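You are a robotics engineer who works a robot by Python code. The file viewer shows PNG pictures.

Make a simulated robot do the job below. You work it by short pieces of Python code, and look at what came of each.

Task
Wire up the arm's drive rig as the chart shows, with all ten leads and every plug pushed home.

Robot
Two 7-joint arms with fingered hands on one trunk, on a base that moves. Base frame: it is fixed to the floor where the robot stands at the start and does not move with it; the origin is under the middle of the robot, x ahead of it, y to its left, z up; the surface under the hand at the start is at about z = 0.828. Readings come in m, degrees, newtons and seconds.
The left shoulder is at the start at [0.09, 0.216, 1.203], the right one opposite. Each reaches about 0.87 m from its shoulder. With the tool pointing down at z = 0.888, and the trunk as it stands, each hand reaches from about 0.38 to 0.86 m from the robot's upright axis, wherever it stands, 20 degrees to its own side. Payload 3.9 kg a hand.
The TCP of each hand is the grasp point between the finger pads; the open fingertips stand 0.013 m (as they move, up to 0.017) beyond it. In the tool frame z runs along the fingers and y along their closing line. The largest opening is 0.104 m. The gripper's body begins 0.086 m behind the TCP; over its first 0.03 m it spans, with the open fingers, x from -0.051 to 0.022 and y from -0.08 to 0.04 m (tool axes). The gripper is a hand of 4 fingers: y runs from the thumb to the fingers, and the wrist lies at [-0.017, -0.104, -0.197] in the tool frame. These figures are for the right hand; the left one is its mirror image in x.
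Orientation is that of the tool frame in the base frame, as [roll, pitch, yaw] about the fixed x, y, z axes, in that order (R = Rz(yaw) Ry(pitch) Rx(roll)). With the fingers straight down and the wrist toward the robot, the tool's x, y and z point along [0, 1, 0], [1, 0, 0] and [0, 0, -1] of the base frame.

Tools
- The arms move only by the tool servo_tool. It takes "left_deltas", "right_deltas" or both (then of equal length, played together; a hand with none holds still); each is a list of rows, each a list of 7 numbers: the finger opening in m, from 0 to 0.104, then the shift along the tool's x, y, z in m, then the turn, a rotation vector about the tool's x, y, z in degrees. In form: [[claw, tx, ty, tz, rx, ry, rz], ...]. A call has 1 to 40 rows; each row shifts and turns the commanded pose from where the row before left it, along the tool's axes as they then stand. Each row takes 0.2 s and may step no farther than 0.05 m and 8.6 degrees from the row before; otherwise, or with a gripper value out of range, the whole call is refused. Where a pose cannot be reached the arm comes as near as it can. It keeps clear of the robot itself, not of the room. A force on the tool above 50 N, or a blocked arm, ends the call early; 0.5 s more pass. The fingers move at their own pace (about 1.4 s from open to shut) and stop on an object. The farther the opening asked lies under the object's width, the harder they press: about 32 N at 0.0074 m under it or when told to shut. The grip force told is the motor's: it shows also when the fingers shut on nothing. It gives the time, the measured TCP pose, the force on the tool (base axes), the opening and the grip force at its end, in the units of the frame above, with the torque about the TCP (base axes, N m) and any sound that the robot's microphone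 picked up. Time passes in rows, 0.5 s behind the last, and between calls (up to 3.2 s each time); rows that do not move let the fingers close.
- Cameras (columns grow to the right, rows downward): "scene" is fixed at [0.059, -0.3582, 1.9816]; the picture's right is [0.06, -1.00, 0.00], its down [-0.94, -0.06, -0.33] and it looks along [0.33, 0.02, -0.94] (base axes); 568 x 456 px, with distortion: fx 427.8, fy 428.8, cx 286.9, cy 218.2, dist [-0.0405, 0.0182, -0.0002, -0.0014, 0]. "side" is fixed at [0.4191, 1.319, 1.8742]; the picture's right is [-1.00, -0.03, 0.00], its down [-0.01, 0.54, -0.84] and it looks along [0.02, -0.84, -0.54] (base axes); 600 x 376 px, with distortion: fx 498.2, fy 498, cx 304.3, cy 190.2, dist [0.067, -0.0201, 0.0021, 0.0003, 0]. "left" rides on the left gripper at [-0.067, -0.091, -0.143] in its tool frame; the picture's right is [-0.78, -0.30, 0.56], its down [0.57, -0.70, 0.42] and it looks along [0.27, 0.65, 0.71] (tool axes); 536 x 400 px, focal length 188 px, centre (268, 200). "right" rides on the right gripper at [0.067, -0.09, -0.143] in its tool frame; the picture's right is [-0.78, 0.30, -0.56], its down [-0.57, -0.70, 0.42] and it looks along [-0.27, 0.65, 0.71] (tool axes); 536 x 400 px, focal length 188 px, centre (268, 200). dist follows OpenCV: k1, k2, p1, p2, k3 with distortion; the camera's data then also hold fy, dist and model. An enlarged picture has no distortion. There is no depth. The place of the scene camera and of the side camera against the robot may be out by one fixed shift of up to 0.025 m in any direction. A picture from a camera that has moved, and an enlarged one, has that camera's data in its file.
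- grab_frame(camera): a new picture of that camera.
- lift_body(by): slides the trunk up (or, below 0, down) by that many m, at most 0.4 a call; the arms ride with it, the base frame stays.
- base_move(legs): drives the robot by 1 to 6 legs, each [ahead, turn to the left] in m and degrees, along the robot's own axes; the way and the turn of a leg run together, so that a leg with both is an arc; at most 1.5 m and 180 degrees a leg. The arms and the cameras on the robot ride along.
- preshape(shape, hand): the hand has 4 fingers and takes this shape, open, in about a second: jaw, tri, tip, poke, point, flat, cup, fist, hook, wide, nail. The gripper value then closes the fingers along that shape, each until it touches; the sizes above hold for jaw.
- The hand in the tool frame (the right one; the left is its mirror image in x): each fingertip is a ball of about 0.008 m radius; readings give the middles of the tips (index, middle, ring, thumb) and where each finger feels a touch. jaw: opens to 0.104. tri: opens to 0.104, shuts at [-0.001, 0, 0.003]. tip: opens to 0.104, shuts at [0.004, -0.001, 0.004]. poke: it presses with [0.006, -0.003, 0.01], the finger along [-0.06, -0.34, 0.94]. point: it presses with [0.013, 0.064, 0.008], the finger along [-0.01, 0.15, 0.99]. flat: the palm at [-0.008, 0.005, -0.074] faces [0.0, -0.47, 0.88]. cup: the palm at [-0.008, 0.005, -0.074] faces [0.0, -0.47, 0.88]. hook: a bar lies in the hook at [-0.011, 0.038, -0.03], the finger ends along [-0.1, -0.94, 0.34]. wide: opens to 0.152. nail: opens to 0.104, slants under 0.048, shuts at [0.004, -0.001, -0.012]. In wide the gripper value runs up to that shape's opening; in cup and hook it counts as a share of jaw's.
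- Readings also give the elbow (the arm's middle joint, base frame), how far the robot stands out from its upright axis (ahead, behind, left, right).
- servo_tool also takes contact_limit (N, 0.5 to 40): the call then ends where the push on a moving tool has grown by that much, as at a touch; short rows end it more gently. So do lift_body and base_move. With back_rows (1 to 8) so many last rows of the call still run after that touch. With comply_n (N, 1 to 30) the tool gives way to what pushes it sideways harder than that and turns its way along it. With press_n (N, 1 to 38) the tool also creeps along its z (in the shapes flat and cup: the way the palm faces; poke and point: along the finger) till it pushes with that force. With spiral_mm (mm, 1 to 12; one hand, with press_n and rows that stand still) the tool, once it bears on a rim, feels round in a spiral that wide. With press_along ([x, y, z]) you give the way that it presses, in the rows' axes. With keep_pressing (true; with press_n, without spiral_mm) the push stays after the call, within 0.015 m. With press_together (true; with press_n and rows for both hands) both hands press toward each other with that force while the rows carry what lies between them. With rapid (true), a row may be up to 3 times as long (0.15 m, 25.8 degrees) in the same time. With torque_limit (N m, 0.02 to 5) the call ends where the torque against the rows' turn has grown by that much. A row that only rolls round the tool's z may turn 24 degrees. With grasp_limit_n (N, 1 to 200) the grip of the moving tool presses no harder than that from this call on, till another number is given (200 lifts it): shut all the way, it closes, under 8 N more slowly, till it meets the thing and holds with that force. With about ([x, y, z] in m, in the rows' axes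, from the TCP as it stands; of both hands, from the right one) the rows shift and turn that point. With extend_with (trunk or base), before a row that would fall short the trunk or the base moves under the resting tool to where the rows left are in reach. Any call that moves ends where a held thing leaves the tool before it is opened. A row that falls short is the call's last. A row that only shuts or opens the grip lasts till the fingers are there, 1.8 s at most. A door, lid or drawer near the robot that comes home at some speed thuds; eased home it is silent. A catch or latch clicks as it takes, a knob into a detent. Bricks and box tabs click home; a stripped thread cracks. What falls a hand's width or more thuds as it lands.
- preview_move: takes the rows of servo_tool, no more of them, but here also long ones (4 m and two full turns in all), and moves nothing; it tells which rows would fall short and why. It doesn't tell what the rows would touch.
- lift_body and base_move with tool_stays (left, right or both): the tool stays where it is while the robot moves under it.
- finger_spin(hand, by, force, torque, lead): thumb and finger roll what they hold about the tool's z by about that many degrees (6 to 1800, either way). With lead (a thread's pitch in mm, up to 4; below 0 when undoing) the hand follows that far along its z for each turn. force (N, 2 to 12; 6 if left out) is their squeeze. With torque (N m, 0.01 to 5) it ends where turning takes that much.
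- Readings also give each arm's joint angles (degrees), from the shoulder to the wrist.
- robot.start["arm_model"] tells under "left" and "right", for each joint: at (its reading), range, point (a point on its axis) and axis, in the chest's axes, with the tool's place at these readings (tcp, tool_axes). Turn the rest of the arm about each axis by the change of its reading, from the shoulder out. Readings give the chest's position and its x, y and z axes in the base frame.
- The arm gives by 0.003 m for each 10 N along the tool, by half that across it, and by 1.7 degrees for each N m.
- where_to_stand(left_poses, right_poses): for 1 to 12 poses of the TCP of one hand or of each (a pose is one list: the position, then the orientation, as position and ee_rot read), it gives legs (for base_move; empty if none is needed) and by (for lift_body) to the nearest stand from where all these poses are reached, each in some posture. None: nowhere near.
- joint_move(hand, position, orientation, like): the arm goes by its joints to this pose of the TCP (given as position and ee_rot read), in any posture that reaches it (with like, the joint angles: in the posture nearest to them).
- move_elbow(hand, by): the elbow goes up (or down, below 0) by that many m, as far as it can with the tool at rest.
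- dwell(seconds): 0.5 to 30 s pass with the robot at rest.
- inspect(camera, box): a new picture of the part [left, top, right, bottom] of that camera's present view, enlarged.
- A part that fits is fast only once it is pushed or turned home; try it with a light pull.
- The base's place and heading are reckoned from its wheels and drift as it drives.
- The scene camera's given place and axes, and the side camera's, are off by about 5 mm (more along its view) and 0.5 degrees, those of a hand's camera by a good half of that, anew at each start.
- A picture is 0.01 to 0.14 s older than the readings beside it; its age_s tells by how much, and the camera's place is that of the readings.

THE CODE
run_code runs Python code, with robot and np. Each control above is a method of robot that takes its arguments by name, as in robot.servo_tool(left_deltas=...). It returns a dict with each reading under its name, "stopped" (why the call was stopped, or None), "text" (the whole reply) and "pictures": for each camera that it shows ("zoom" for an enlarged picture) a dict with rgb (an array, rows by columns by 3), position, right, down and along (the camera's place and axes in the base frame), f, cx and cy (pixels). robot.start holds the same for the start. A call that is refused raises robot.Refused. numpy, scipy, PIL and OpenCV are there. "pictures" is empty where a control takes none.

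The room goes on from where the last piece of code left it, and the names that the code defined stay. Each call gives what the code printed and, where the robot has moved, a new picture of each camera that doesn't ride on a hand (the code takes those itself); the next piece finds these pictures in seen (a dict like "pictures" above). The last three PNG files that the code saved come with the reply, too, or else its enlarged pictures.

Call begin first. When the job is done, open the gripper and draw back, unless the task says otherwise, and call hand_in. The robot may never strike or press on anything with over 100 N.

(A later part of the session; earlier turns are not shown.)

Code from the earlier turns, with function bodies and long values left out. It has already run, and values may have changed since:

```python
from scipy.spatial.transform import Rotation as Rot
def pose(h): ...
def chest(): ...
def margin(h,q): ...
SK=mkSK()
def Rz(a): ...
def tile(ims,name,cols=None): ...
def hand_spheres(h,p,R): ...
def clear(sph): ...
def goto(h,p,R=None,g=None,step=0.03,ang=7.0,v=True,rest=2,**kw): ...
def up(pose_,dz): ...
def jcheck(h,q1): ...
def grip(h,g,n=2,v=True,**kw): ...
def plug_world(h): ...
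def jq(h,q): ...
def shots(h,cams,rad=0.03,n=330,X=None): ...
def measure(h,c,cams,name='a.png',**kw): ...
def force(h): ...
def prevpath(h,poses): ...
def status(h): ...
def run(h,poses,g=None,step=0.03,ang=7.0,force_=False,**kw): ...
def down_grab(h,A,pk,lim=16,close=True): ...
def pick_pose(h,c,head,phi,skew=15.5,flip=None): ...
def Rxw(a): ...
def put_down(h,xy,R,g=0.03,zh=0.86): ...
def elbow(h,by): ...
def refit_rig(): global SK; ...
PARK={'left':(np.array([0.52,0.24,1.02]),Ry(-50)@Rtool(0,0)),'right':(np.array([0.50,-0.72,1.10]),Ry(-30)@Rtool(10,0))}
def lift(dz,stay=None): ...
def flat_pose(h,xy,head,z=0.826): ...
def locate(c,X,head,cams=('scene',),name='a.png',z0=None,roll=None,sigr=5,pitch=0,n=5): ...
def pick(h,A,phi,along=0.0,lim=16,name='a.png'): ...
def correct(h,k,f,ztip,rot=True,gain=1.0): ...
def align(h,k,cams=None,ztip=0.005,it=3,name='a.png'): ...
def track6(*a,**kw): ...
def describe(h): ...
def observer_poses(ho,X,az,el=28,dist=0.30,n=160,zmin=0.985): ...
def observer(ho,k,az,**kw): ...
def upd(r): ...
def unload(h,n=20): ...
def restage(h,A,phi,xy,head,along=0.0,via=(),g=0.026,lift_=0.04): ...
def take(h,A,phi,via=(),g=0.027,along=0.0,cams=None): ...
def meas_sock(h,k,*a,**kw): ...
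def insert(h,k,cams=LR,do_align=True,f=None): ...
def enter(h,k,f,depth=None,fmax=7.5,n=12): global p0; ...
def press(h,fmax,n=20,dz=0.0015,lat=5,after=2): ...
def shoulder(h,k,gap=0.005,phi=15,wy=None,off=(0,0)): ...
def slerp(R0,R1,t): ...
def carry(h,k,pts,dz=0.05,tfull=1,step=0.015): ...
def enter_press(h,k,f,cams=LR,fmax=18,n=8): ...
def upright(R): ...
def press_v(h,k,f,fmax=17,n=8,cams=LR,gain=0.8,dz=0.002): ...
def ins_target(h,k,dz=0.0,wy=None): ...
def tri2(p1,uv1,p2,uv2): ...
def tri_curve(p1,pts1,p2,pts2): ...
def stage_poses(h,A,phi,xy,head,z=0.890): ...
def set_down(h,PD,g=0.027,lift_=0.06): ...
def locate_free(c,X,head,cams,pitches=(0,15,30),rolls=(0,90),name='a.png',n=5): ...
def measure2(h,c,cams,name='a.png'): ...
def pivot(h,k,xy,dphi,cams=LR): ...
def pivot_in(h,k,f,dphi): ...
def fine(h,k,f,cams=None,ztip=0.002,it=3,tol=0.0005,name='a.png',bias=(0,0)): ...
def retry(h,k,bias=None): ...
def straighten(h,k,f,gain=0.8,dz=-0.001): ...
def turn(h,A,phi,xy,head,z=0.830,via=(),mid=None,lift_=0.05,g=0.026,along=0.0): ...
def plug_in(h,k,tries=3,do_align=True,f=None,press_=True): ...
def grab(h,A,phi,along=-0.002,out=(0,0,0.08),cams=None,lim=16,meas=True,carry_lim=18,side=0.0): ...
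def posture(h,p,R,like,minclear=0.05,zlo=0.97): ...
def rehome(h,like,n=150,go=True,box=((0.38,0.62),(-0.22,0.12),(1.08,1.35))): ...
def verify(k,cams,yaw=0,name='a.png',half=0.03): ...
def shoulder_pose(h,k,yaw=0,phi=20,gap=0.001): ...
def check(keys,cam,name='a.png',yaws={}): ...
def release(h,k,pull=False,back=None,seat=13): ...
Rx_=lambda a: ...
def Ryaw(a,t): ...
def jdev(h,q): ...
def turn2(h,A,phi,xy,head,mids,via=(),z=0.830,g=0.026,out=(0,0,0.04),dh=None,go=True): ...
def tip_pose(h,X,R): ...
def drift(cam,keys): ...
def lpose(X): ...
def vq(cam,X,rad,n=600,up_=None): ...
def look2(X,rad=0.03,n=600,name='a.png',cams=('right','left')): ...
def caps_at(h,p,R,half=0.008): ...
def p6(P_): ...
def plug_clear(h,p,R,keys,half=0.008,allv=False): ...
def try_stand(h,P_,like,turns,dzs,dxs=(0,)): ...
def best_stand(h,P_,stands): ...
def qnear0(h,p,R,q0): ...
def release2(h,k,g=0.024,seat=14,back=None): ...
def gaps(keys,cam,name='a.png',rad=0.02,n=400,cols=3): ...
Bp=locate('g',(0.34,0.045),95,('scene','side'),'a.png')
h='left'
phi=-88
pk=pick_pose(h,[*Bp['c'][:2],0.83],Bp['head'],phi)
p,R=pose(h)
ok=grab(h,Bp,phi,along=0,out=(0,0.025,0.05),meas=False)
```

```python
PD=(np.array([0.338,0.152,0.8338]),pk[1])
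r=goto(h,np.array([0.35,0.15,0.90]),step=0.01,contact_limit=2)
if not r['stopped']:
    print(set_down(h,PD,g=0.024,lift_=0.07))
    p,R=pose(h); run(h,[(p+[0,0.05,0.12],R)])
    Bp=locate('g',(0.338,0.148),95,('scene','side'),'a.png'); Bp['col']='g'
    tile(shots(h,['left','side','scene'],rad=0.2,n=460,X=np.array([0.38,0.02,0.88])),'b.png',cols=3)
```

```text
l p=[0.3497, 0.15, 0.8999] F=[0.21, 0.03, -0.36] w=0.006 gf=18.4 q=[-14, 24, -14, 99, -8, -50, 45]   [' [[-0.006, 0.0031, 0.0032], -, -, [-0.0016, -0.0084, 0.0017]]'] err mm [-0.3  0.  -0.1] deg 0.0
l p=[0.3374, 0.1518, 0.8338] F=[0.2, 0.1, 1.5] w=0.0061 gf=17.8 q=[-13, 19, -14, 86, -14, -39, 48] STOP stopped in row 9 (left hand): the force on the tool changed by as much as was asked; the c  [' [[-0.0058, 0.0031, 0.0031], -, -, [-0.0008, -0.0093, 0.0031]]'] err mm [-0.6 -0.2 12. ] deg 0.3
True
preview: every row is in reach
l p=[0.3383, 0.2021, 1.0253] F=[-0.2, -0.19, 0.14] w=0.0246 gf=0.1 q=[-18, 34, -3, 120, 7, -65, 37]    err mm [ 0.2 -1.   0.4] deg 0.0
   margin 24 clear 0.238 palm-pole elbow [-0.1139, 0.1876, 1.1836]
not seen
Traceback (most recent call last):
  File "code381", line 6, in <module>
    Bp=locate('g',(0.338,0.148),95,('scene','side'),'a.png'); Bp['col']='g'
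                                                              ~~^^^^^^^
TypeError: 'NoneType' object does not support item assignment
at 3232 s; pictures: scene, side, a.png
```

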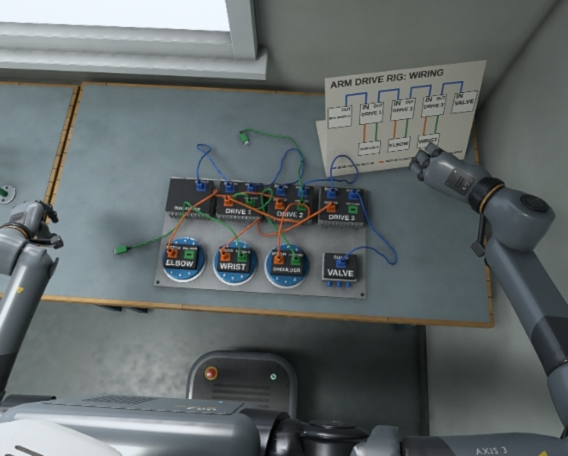

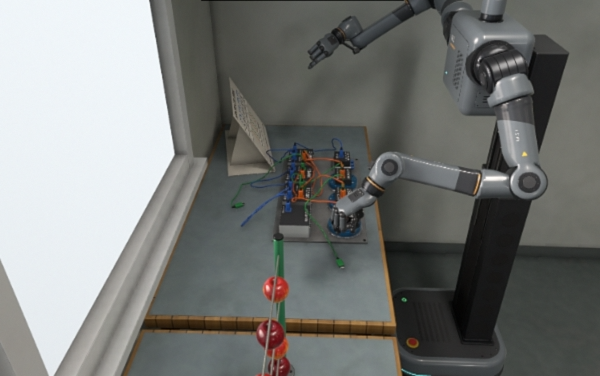

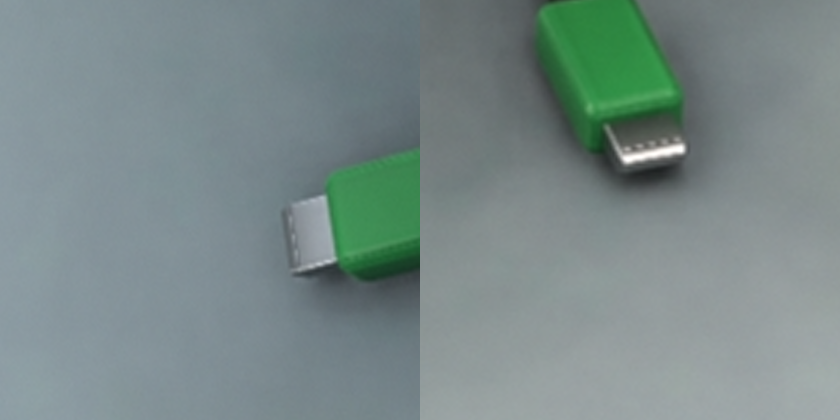

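```python
Bp=locate('g',(0.336,0.114),108,('scene','side'),'a.png'); Bp['col']='g'
h='right'
for phi in (50,56,62):
    pk=pick_pose(h,[*Bp['c'][:2],0.83],Bp['head'],phi); print(phi,plug_clear(h,*pk,['EL_mot'],half=0.014,allv=True)[0],[(np.round(s[0],3),s[2]) for s in hand_spheres(h,*pk)],clear(hand_spheres(h,*pk)))
pk=pick_pose(h,[*Bp['c'][:2],0.83],Bp['head'],55)
try_stand('right',pk,[10,10,-45,85,-30,-55,115],(20,30,40),(-0.08,-0.14))
tile([vq('side',np.array([0.37,0.04,0.87]),0.14,600,np.array([0,0,1.]))['rgb'],vq('scene',np.array([0.37,0.04,0.87]),0.14,600)['rgb']],'b.png',cols=2)
```

```text
roll 0 score 140;  roll 90 score 79; -> g [0.3406 0.1107 0.8246] head 107.9 pitch 2.1 bank -1.9 roll 0 ['scene', 'side'] off [ 0.1  0.  -0.1 -0.1]
50 (0.0087, 'palm', 'EL_mot boot') [(array([ 0.303, -0.003,  0.941]), 'wrist'), (array([0.281, 0.061, 0.996]), 'cam'), (array([0.341, 0.026, 0.91 ]), 'palm'), (array([0.377, 0.042, 0.889]), 'palm')] (np.float64(0.013416767407314963), 'palm-motors')
56 (0.0242, 'palm', 'EL_mot boot') [(array([0.299, 0.008, 0.95 ]), 'wrist'), (array([0.275, 0.078, 0.998]), 'cam'), (array([0.339, 0.035, 0.918]), 'palm'), (array([0.375, 0.048, 0.896]), 'palm')] (np.float64(0.024996219193566996), 'palm-motors')
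62 (0.0392, 'palm', 'EL_mot boot') [(array([0.295, 0.021, 0.959]), 'wrist'), (array([0.27 , 0.095, 0.998]), 'cam'), (array([0.336, 0.044, 0.925]), 'palm'), (array([0.373, 0.055, 0.903]), 'palm')] (np.float64(0.0364919450611778), 'palm-motors')
0 20 -0.08 [ 20.   5. -57.  70. -10. -42. 102.] m 28 clear 0.023 palm-motors body 0.029 elbow [ 0.13 -0.33  1.07] wr [ 0.27 -0.03  1.  ]
0 20 -0.14 [ 21.   8. -55.  83.  -6. -52.  97.] m 31 clear 0.023 palm-motors body 0.040 elbow [ 0.13 -0.34  1.01] wr [ 0.27 -0.03  1.  ]
0 30 -0.08 [ 12.  11. -48.  79. -14. -45. 101.] m 34 clear 0.023 palm-motors body 0.052 elbow [ 0.13 -0.34  1.06] wr [ 0.27 -0.03  1.  ]
0 30 -0.14 [ 12.  13. -47.  91.  -9. -55.  97.] m 36 clear 0.023 palm-motors body 0.062 elbow [ 0.14 -0.35  1.  ] wr [ 0.27 -0.03  1.  ]
0 40 -0.08 [  3.  15. -39.  87. -16. -46. 102.] m 38 clear 0.023 palm-motors body 0.073 elbow [ 0.14 -0.34  1.06] wr [ 0.27 -0.03  1.  ]
0 40 -0.14 [  3.  17. -38.  99. -12. -55.  97.] m 40 clear 0.023 palm-motors body 0.070 elbow [ 0.15 -0.35  1.  ] wr [ 0.27 -0.03  1.  ]
at 3232 s; pictures: a.png, b.png
```

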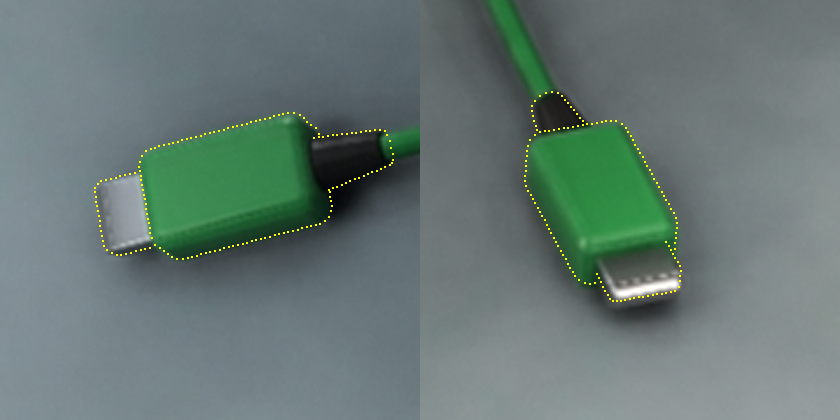

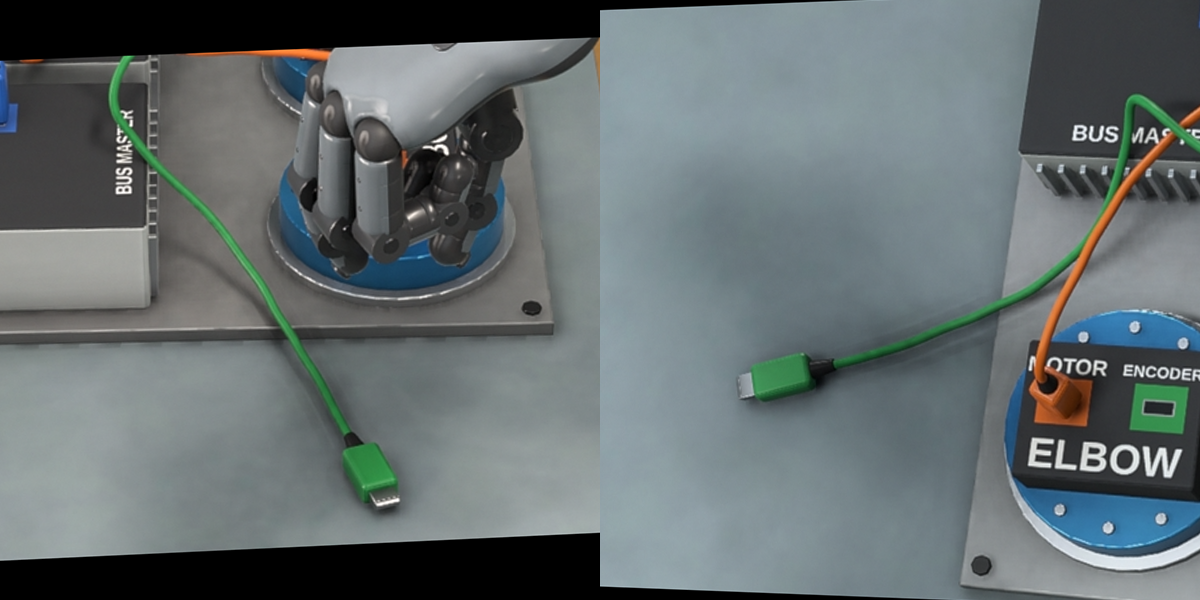

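```python
phi=55; k='D3_enc'
p,R=pose('left'); run('left',[(np.array([0.34,0.28,1.17]),slerp(R,PARK['left'][1],0.6))])
c0,C0=chest(); T=Rz(np.radians(-26)); Pq=up(pk,0.27); pre=(np.r_[c0[:2],0]+T@(Pq[0]-np.r_[c0[:2],0]),T@Pq[1]); print(pre[0])
q,e=qnear0(h,*pre,[18,14,-52,100,-8,-65,100]); jc=jcheck(h,q); print(np.round(q),e,margin(h,q),jc)
if e<0.002 and jc[0][0]>0.08 and jc[1]>0.02 and jc[2]>1.05:
    jq(h,q); status(h); grip(h,0.028,n=1,v=False)
    r=upd(robot.base_move(legs=[[0,26]])); print(r['stopped'],pose(h)[0])
    lift(-0.08); status(h)
    drift('right',['EL_enc'])
    B2=locate('g',Bp['c'][:2],Bp['head'],('right',),'a.png')
```

```text
preview: every row is in reach
l p=[0.3399, 0.2798, 1.1692] F=[0.01, 0.07, 0.32] w=0.0246 gf=0.1 q=[-35, 40, 19, 129, 27, -31, 23]    err mm [-0.1 -0.2 -0.8] deg 0.1
   margin 14 clear 0.192 palm-pole elbow [-0.1938, 0.2132, 1.2393]
[ 0.4257 -0.1284  1.1007]
[ 22.  14. -48. 106.   1. -74.  95.] 2.9432685771663074e-16 37.4732552182989 ((np.float64(0.11191078963392213), 'tcp-drives'), np.float64(0.0714811154956897), np.float64(1.0399107896339221))
at 3234 s; pictures: scene, side
```

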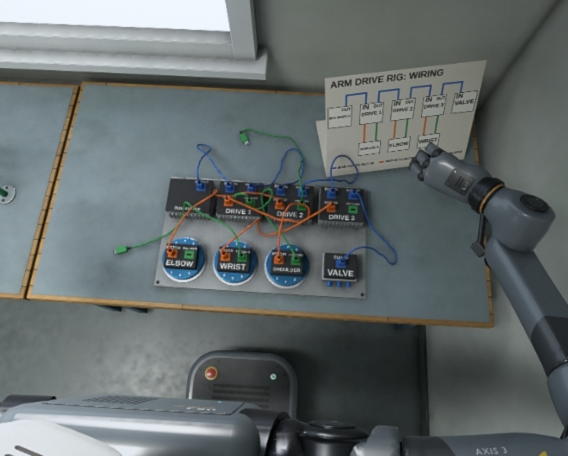

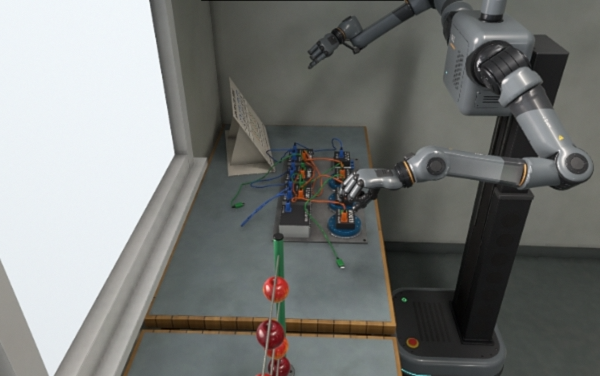

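```python
p,R=pose(h)
ok=run(h,[(np.array([0.45,-0.38,1.2]),slerp(R,pre[1],0.5)),(pre[0]+[0,-0.03,0.05],pre[1])])
q,e=qnear0(h,*pre,[18,14,-52,100,-8,-65,100]); jc=jcheck(h,q); print(np.round(q),e,margin(h,q),jc)
if ok and e<0.002 and jc[0][0]>0.08 and jc[1]>0.02 and jc[2]>1.05:
    jq(h,q); status(h); grip(h,0.028,n=1,v=False)
    r=upd(robot.base_move(legs=[[0,26]])); print(r['stopped'],pose(h)[0])
    lift(-0.08); status(h)
    B2=locate('g',Bp['c'][:2]+[0.005,-0.006],Bp['head'],('right',),'a.png')
```

```text
preview: every row is in reach
r p=[0.4273, -0.1589, 1.1511] F=[-0.53, 0.16, 0.09] w=0.025 gf=0.0 q=[27, 23, -47, 115, 9, -79, 97]    err mm [ 1.6 -0.5  0.4] deg 0.5
   margin 29 clear 0.277 upper-motors elbow [0.1059, -0.5023, 1.1866]
[ 22.  14. -48. 106.   1. -74.  95.] 1.861218150752468e-16 37.35464583452236 ((np.float64(0.1726796010619342), 'tcp-drives'), np.float64(0.07124676524477452), np.float64(1.1006796010619342))
r p=[0.4267, -0.1283, 1.1008] F=[0.4, -0.2, 0.9] w=0.025 gf=0.1 q=[20, 12, -46, 106, 0, -74, 92]    elbow [0.0747, -0.4527, 1.1591]
   margin 36 clear 0.257 palm-drives elbow [0.0747, -0.4527, 1.1591]
None [0.3439 0.1021 1.1004]
chest z 1.3388 L [0.0896, 0.4331, 1.0896] R [0.3426, 0.1017, 1.0204] None
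   margin 36 clear 0.154 upper-motors elbow [0.1643, -0.3411, 1.0752]
  roll 0 score 0;  roll 90 score 0; -> g [0.3456 0.1047 0.826 ] head 107.9 pitch 0.0 bank 0.0 roll 0 ['right'] off [0. 0.]
at 3245 s; pictures: scene, side, a.png
```

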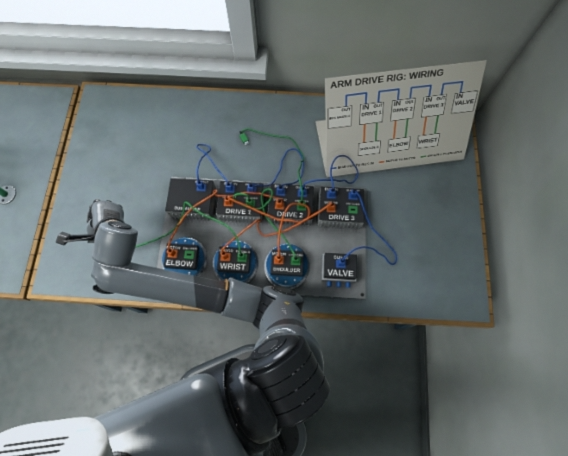

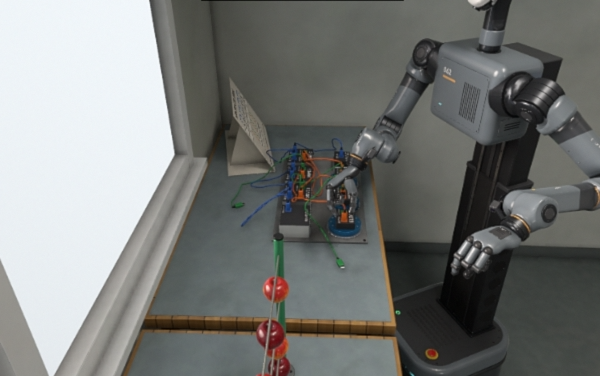

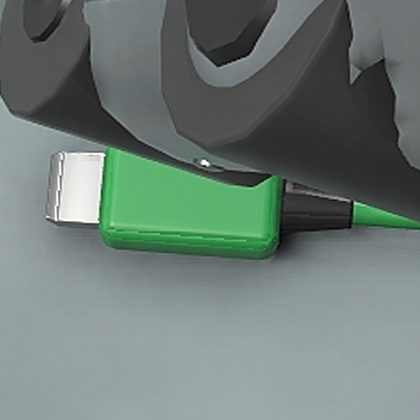

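```python
pk=pick_pose(h,[0.346,0.105,0.83],107.2,phi)
ok=run(h,[up(pk,0.09)],contact_limit=3); r=goto(h,*up(pk,0.028),step=0.01,contact_limit=3); status(h)
B2=locate('g',(0.346,0.105),107,('right',),'a.png')
tile([vq('side',np.array([0.30,0.0,0.93]),0.14,600,np.array([0,0,1.]))['rgb'],vq('scene',np.array([0.30,0.0,0.93]),0.14,600)['rgb']],'b.png',cols=2)
```

```text
preview: every row is in reach
r p=[0.3502, 0.1013, 0.9191] F=[-0.22, 0.07, -0.32] w=0.0281 gf=0.0 q=[16, 12, -49, 92, -5, -58, 95]    err mm [ 3.2  1.6 -1.6] deg 0.3
   margin 36 clear 0.089 palm-motors elbow [0.1473, -0.3527, 1.0681]
r p=[0.3459, 0.0995, 0.8615] F=[0.01, -0.02, -0.47] w=0.0281 gf=0.1 q=[17, 12, -54, 83, -9, -49, 103]    err mm [-1.1 -0.2  2.8] deg 0.4
   margin 36 clear 0.039 palm-motors elbow [0.1473, -0.3527, 1.0681]
  roll 0 score 56;  roll 90 score 37; -> g [0.3474 0.107  0.8253] head 106.7 pitch 0.3 bank -0.3 roll 0 ['right'] off [ 0.  -0.2]
at 3252 s; pictures: scene, side, a.png, b.png
```

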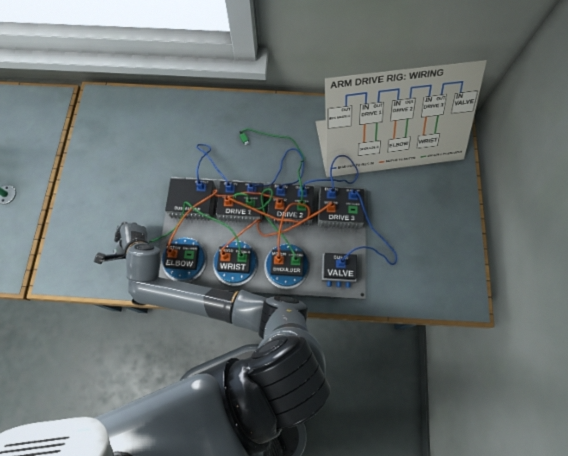

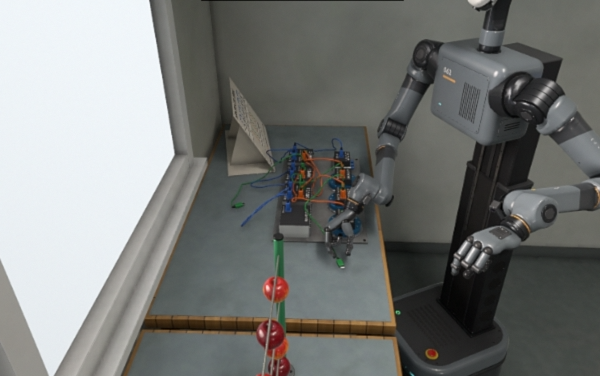

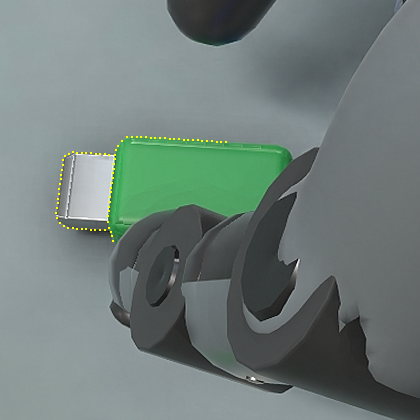

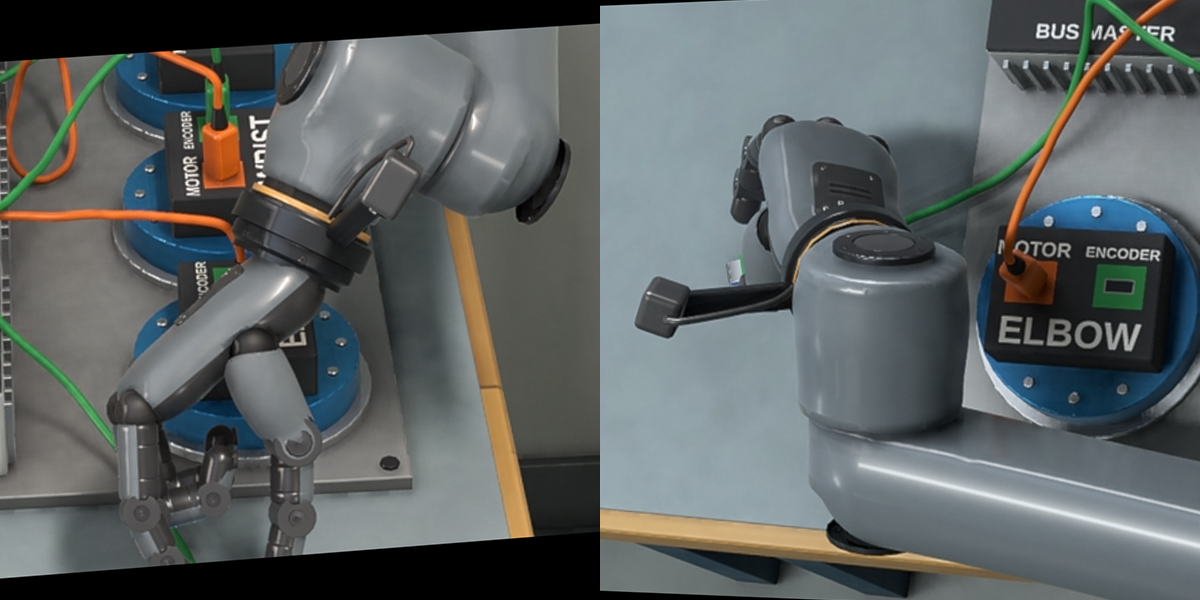

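```python
B2['col']='g'; B2['R']=Rz(np.radians(107)); B2['head']=107.0; B2['c'][2]=0.8245; phi=52
ok=grab(h,B2,phi,along=-0.004,out=(0,0,0.08),cams=('right',)); print(ok)
```

```text
hand camera sees plug shifted by [-1.   0.4  0. ] score 65
settled err mm [ 0.2  0.4 -0.6]
r p=[0.3495, 0.0988, 0.8313] F=[1.0, 0.4, 0.1] w=0.0283 gf=0.0 q=[16, 12, -53, 76, -10, -40, 106] STOP stopped in row 13 (right hand): the force on the tool changed by as much as was asked; the  [' [[0.004, 0.0225, 0.0126], -, -, -]'] err mm [0.7 0.7 6.8] deg 0.4
tips [0.8309 0.8321]
[0.0076, 0.0127, 0.003] [-0.0014, -0.0161, 0.0018]
r p=[0.3497, 0.0979, 0.9103] F=[0.6, -0.3, -0.6] w=0.0135 gf=7.1 q=[17, 16, -52, 92, -4, -53, 101]   [' [[0.0057, 0.0068, 0.004], -, -, [0.0002, -0.0091, 0.0035]]'] err mm [ 0.5  0.7 -0. ] deg 0.3
phi 50.9 slew -4.5 pinch [-1.9 -3.1  4. ] | axis [-0.364  0.931 -0.012] width [-0.919 -0.361 -0.159] tip [0.3371 0.1265 0.9051]
True
at 3265 s; pictures: scene, side, a.png
```

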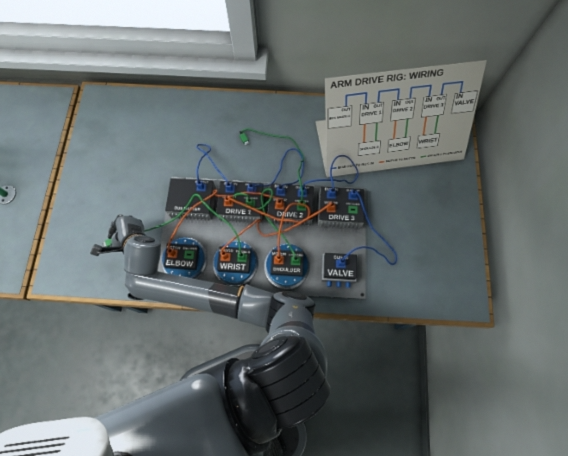

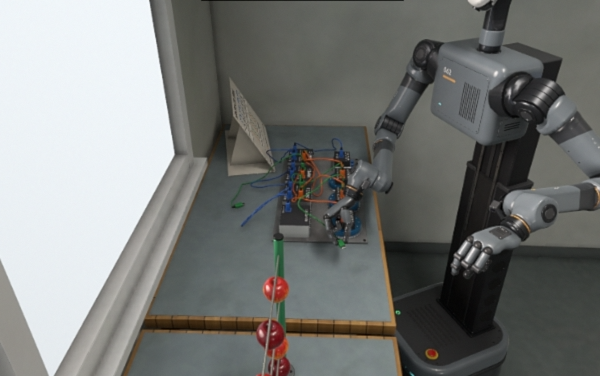

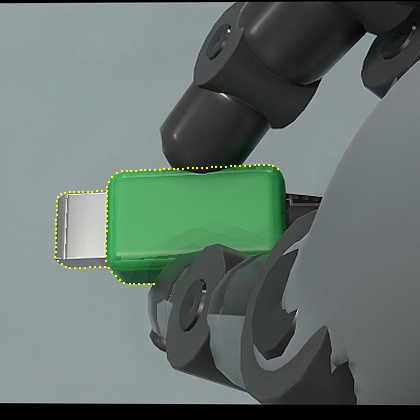

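```python
p,R0_=pose(h); I=ins_target(h,k,0.05); print(np.degrees(Rot.from_matrix(I[1]@R0_.T).as_rotvec()))
ok=run(h,[(np.array([0.37,0.10,1.0]),R0_),(np.array([0.38,0.05,1.12]),slerp(R0_,I[1],0.1))],step=0.02,ang=6)
if ok:
    lift(0.08); print(force(h))
    r=upd(robot.base_move(legs=[[0,-26]])); print(r['stopped'],pose(h)[0]); status(h)
    p,R1_=pose(h)
    ok=run(h,[(np.array([0.42,-0.20,1.24]),slerp(R1_,I[1],0.5)),(np.array([0.42,-0.25,1.25]),I[1])],step=0.02,ang=6)
    f=measure(h,'g',('right',),'a.png',n=10,jr=8,sigr=12)
    tile(shots(h,['right','side','scene'],rad=0.24,n=460,X=np.array([0.40,-0.23,1.08])),'b.png',cols=3)
```

```text
[-58.5899 -71.759   46.0777]
preview: every row is in reach
r p=[0.3802, 0.0496, 1.1208] F=[-0.46, -0.6, 0.19] w=0.012 gf=8.3 q=[29, 26, -41, 120, 13, -84, 87]   [' [[0.006, 0.0073, 0.0045], -, -, [0.0002, -0.0097, 0.0034]]'] err mm [ 0.2 -0.4  0.8] deg 0.2
   margin 24 clear 0.176 upper-motors elbow [0.2309, -0.3791, 1.1177]
chest z 1.418 L [0.0893, 0.4339, 1.1705] R [0.3814, 0.0497, 1.2012] None
[ 0.13 -0.32 -0.29]
None [ 0.4365 -0.1897  1.201 ]
   margin 24 clear 0.283 upper-motors elbow [0.1178, -0.5101, 1.1988]
preview: every row is in reach
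r p=[0.4192, -0.2507, 1.2522] F=[-0.16, 0.38, -0.33] w=0.0121 gf=8.4 q=[39, 67, -60, 135, -2, -44, 26]   [' [[0.006, 0.0069, 0.0041], -, -, [-0.0003, -0.01, 0.0033]]'] err mm [-0.8 -0.7  2.2] deg 0.4
   margin 8 clear 0.230 upper-rwall elbow [0.1012, -0.6552, 1.3381]
phi 53.4 slew -2.4 pinch [-1.3 -1.1  3.5] | axis [-0.032  0.039 -0.999] width [ 0.084 -0.996 -0.042] tip [ 0.4225 -0.2495  1.2214]
at 3278 s; pictures: scene, side, a.png, b.png
```

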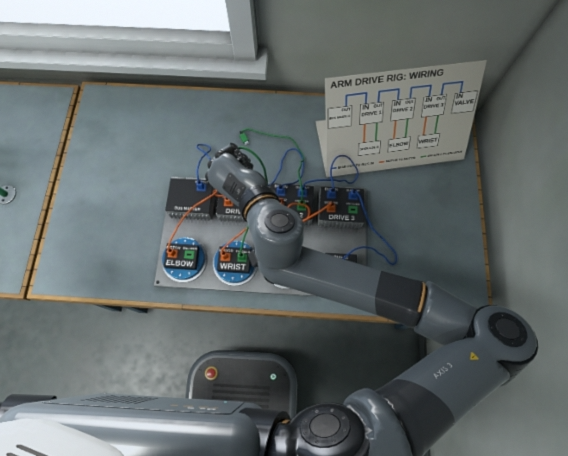

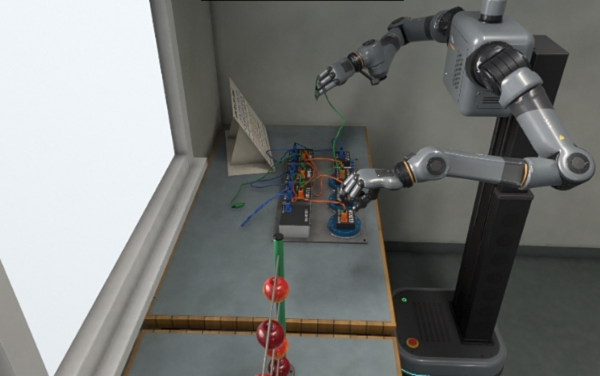

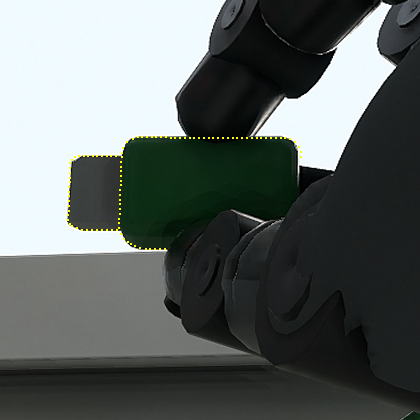

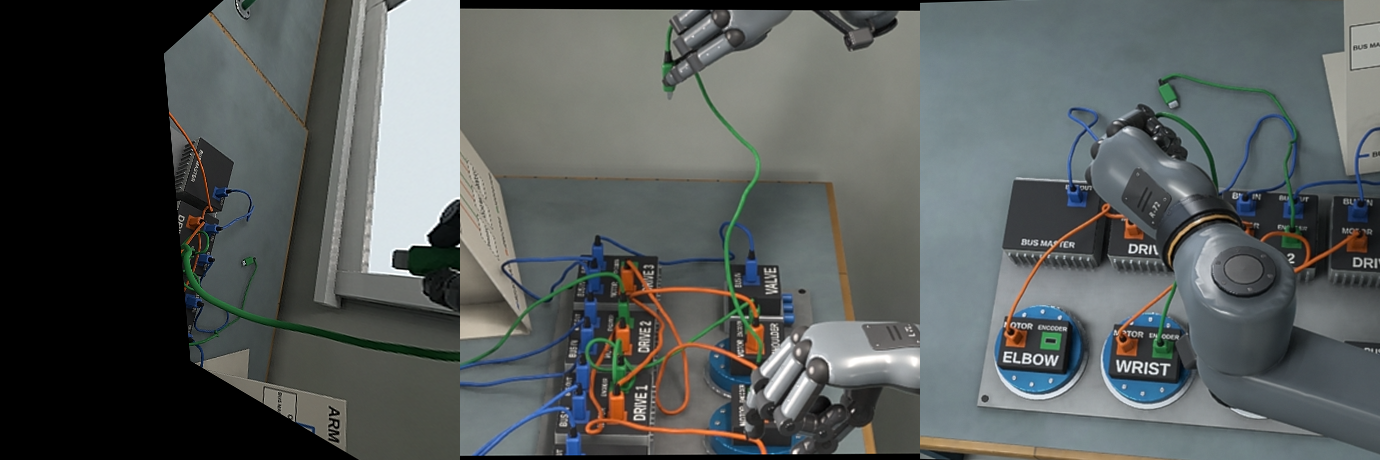

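```python
p,R=pose(h); Ry_=lambda a: Rot.from_euler('y',a,degrees=True).as_matrix()
Rt=Ry_(50)@I[1]; print('axis',(Rt@R.T@plug_world(h)[1])[:,0])
ok=run(h,[(np.array([0.37,-0.26,1.20]),Ry_(25)@I[1]),(np.array([0.33,-0.29,1.17]),Rt)],step=0.015,ang=5)
tile(shots(h,['right','side','scene'],rad=0.24,n=460,X=np.array([0.38,-0.26,1.08])),'b.png',cols=3)
```

```text
axis [-0.7888  0.0433 -0.6131]
preview: every row is in reach
r p=[0.3288, -0.2907, 1.1705] F=[0.04, -0.19, -0.6] w=0.0133 gf=7.9 q=[56, 79, -65, 138, 73, -47, 9]   [' [[0.0066, 0.0067, 0.0038], -, -, [-0.0007, -0.0098, 0.0018]]'] err mm [-1.2 -0.7  0.5] deg 0.2
   margin 6 clear 0.217 upper-rwall elbow [0.1026, -0.6715, 1.4184]
at 3282 s; pictures: scene, side, b.png
```

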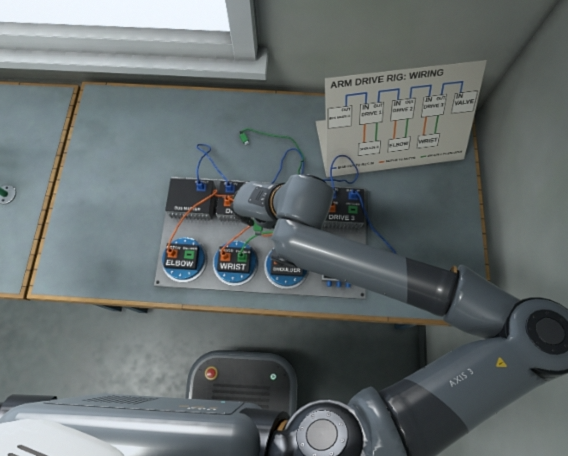

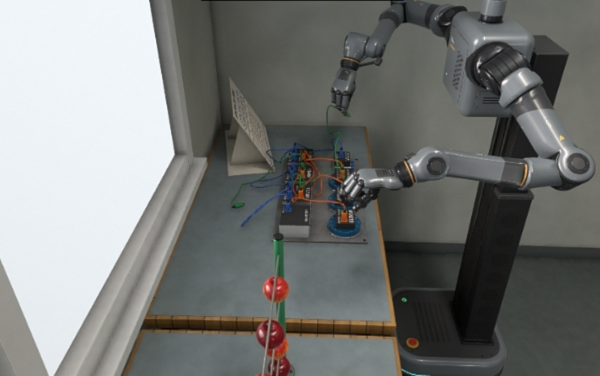

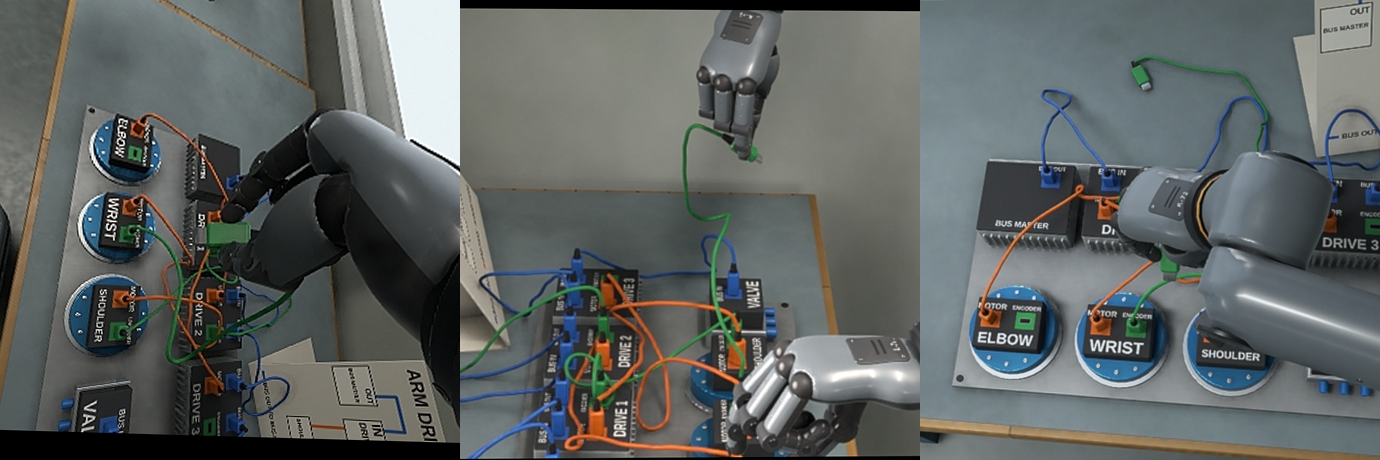

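```python
ok=run(h,[(np.array([0.32,-0.42,1.14]),Rt),(np.array([0.34,-0.53,1.08]),Rt)],step=0.015,ang=5); print(force(h))
tile(shots(h,['right','side','scene'],rad=0.22,n=460,X=np.array([0.38,-0.38,1.02])),'b.png',cols=3)
```

```text
preview: every row is in reach
r p=[0.3392, -0.5276, 1.0779] F=[0.17, -0.07, -0.59] w=0.0115 gf=8.1 q=[42, 98, -66, 117, 116, -36, -52]   [' [[0.006, 0.0067, 0.003], -, -, [0.0002, -0.0101, 0.0033]]'] err mm [-0.8  2.4 -2.1] deg 0.3
   margin 26 clear 0.188 upper-rwall elbow [0.0158, -0.6979, 1.4607]
[ 0.17 -0.07 -0.59]
at 3287 s; pictures: scene, side, b.png
```

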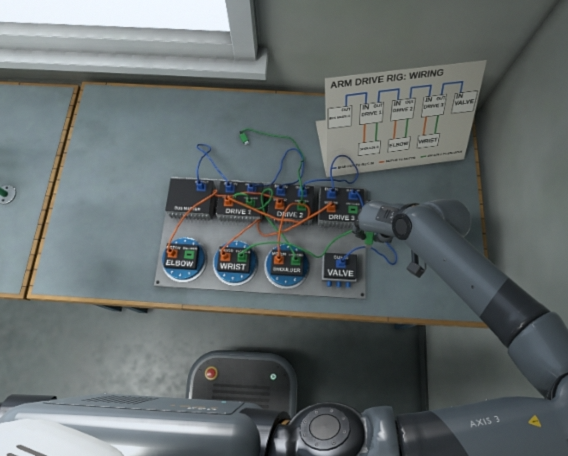

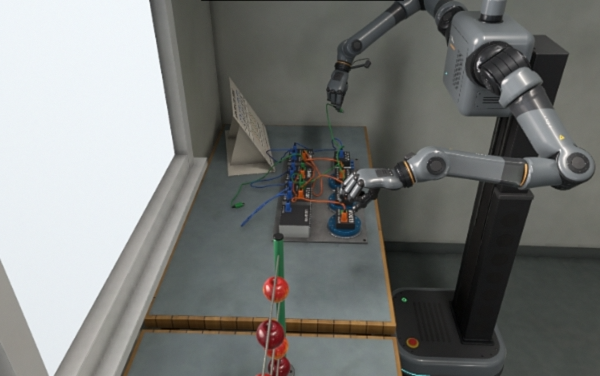

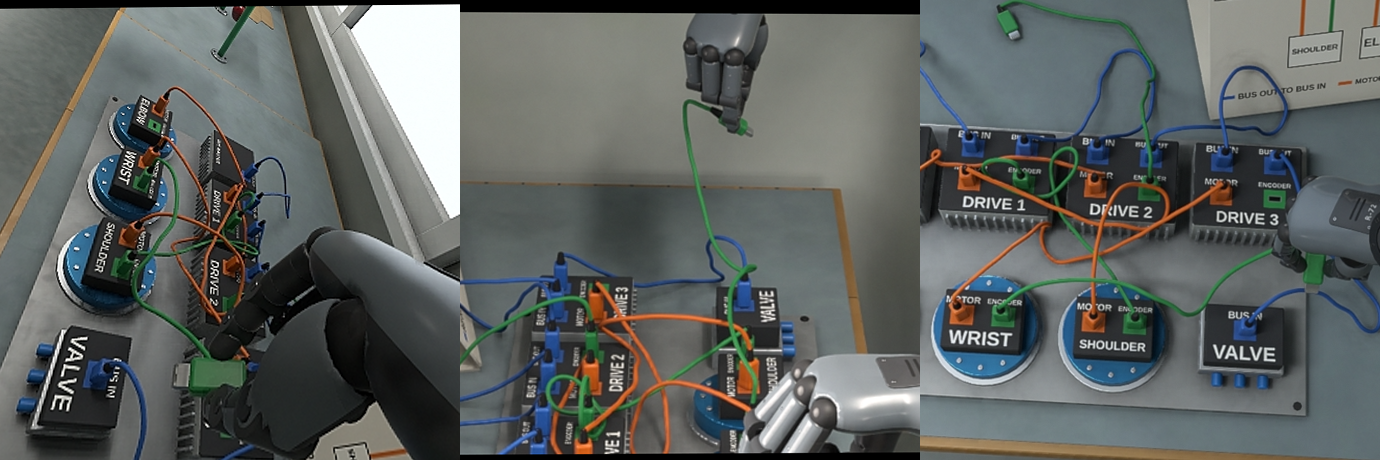

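```python
I=ins_target(h,k,0.10)
ok=run(h,[(np.array([0.38,-0.54,1.04]),Ry_(25)@I[1]),(np.array([0.44,-0.53,1.01]),I[1])],step=0.015,ang=5); print(force(h))
f=measure(h,'g',('right',),'a.png',n=10,jr=8,sigr=12)
tile(shots(h,['right','side','scene'],rad=0.2,n=460,X=np.array([0.40,-0.42,0.98])),'b.png',cols=3)
```

```text
preview: every row is in reach
r p=[0.441, -0.5309, 1.0095] F=[0.39, 0.11, -0.2] w=0.0128 gf=8.0 q=[-8, 54, -26, 98, 14, 6, -22]   [' [[0.0059, 0.0076, 0.0043], -, -, [-0.0009, -0.0086, 0.0031]]'] err mm [ 1.  -0.9 -0.5] deg 0.1
   margin 45 clear 0.120 cam-motors elbow [-0.0682, -0.6454, 1.2368]
[ 0.39  0.11 -0.2 ]
phi 59.3 slew -2.0 pinch [-3.7 -0.7  3.6] | axis [-0.1    0.034 -0.994] width [-0.028 -0.999 -0.032] tip [ 0.4425 -0.53    0.9762]
at 3291 s; pictures: scene, side, a.png, b.png
```

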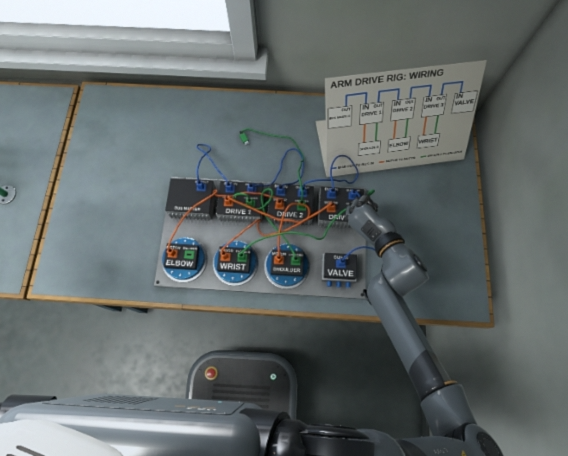

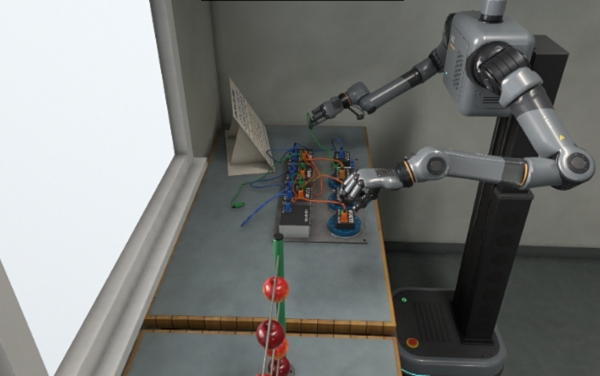

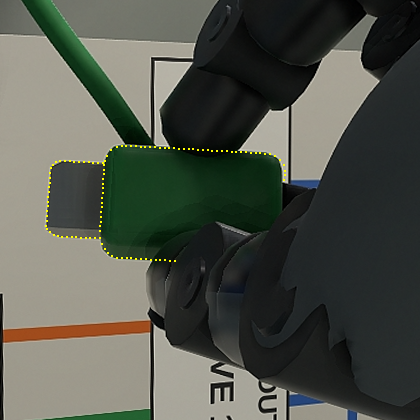

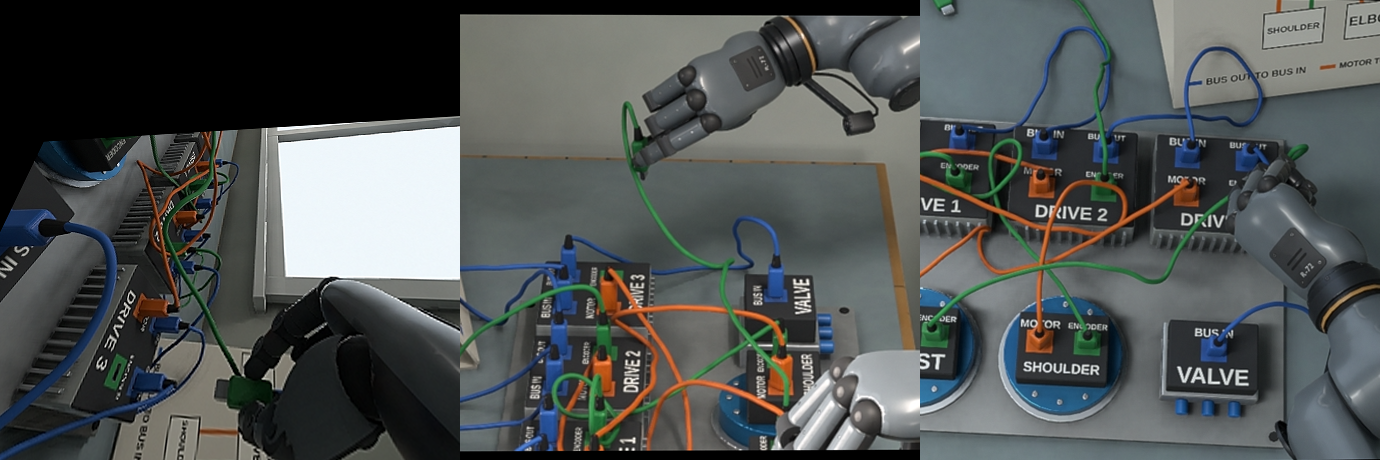

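```python
P_=ins_target(h,k,0.006); print([(np.round(s[0],3),s[2]) for s in hand_spheres(h,*P_)],plug_clear(h,*P_,['V_in','D3_mot','D3_out'],half=0.01,allv=True))
r=upd(robot.base_move(legs=[[0.11,0]],tool_stays='right')); print(r['stopped'],pose(h)[0],chest()[0]); status(h)
for az,el in ((75,33),(90,38),(105,33),(115,30)):
    o=observer_poses('left',SK[k]+[0,0,0.012],az,el=el,zmin=1.01); print(az,[(np.round(a[1],3),np.round(a[3])) for a in o[:2]])
```

```text
[(array([ 0.328, -0.561,  0.978]), 'wrist'), (array([ 0.287, -0.549,  0.901]), 'cam'), (array([ 0.371, -0.525,  0.968]), 'palm'), (array([ 0.402, -0.492,  0.969]), 'palm')] [(0.0116, 'i2', 'D3_mot'), (0.0141, 'i2', 'D3_mot boot'), (0.0153, 'i1', 'D3_mot')]
None [ 0.4415 -0.529   1.0078] [-0.0118 -0.1936  1.4168]
   margin 32 clear 0.121 cam-motors elbow [-0.0611, -0.634, 1.2557]
75 [(array([ 0.613, -0.44 ,  1.06 ]), array([ 59.,   7., -84.,  47.,   7.,  22., -11.])), (array([ 0.619, -0.438,  1.058]), array([ 60.,   6., -86.,  45.,  12.,  24.,  -8.]))]
90 [(array([ 0.61 , -0.393,  1.04 ]), array([ 45.,  10., -68.,  69.,  14., -15., -10.])), (array([ 0.605, -0.4  ,  1.04 ]), array([ 47.,  12., -70.,  66.,  30.,  -1.,  -3.]))]
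105 [(array([ 0.545, -0.392,  1.053]), array([ 26.,  11., -58.,  78.,   9.,   3.,  -4.])), (array([ 0.541, -0.397,  1.055]), array([ 29.,  13., -62.,  75.,  21.,  13.,   1.]))]
115 [(array([ 0.502, -0.397,  1.047]), array([ 18.,  10., -59.,  78.,  19.,  16.,   1.])), (array([ 0.508, -0.39 ,  1.047]), array([ 13.,   7., -54.,  81.,   6.,   8.,  -4.]))]
at 3294 s; pictures: scene, side
```

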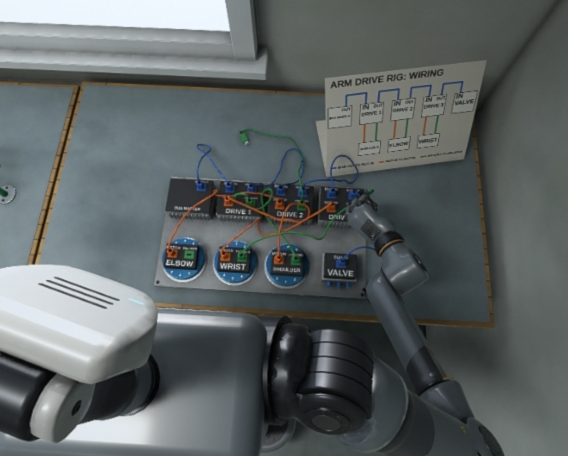

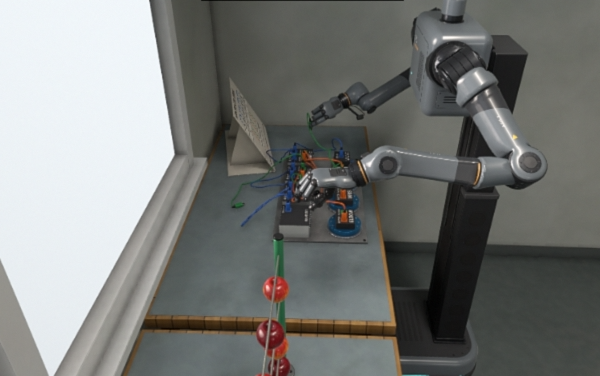

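```python
o=observer_poses('left',SK[k]+[0,0,0.012],108,el=33,zmin=1.01); _,po,Ro,qo=o[0]; print(po,np.round(qo))
p,R=pose('left')
ok=run('left',[(np.array([0.55,0.0,1.18]),slerp(R,Ro,0.6)),(po+[0,0.1,0.07],Ro),(po,Ro)],step=0.04)
I=ins_target(h,k,0.04); r=goto(h,*I,step=0.012,contact_limit=3)
f=measure(h,'g',('right','left'),'b.png',n=10,jr=8,sigr=12)
print([(np.round(s[0],3),s[2]) for s in hand_spheres(h,*ins_target(h,k,0.0))])
look2(SK[k]+[0,0,0.03],0.07)
```

```text
[ 0.5422 -0.3822  1.0449] [ 20.   8. -54.  75.  20.  13.   6.]
preview: every row is in reach
l p=[0.5414, -0.382, 1.0421] F=[0.19, 0.05, -0.42] w=0.0246 gf=0.0 q=[22, 9, -56, 76, 33, 12, -3]    err mm [-0.8  0.2 -2.8] deg 0.3
   margin 33 clear 0.137 fore-drives elbow [0.1863, 0.0449, 1.1566]
r p=[0.4667, -0.5201, 0.942] F=[0.02, 0.51, -0.14] w=0.0124 gf=8.5 q=[-22, 42, -22, 94, 6, 19, -34]   [' [[0.0049, 0.008, 0.0039], -, -, [0.0001, -0.0091, 0.0031]]'] err mm [0.6 0.5 0. ] deg 0.4
phi 62.1 slew -4.7 pinch [-1.6  0.2  4.3] | axis [-0.06  -0.03  -0.998] width [-0.096 -0.995  0.036] tip [ 0.4707 -0.5205  0.9109]
[(array([ 0.328, -0.577,  0.96 ]), 'wrist'), (array([ 0.29 , -0.566,  0.882]), 'cam'), (array([ 0.368, -0.537,  0.954]), 'palm'), (array([ 0.395, -0.502,  0.958]), 'palm')]
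at 3306 s; pictures: scene, side, b.png, a.png
```

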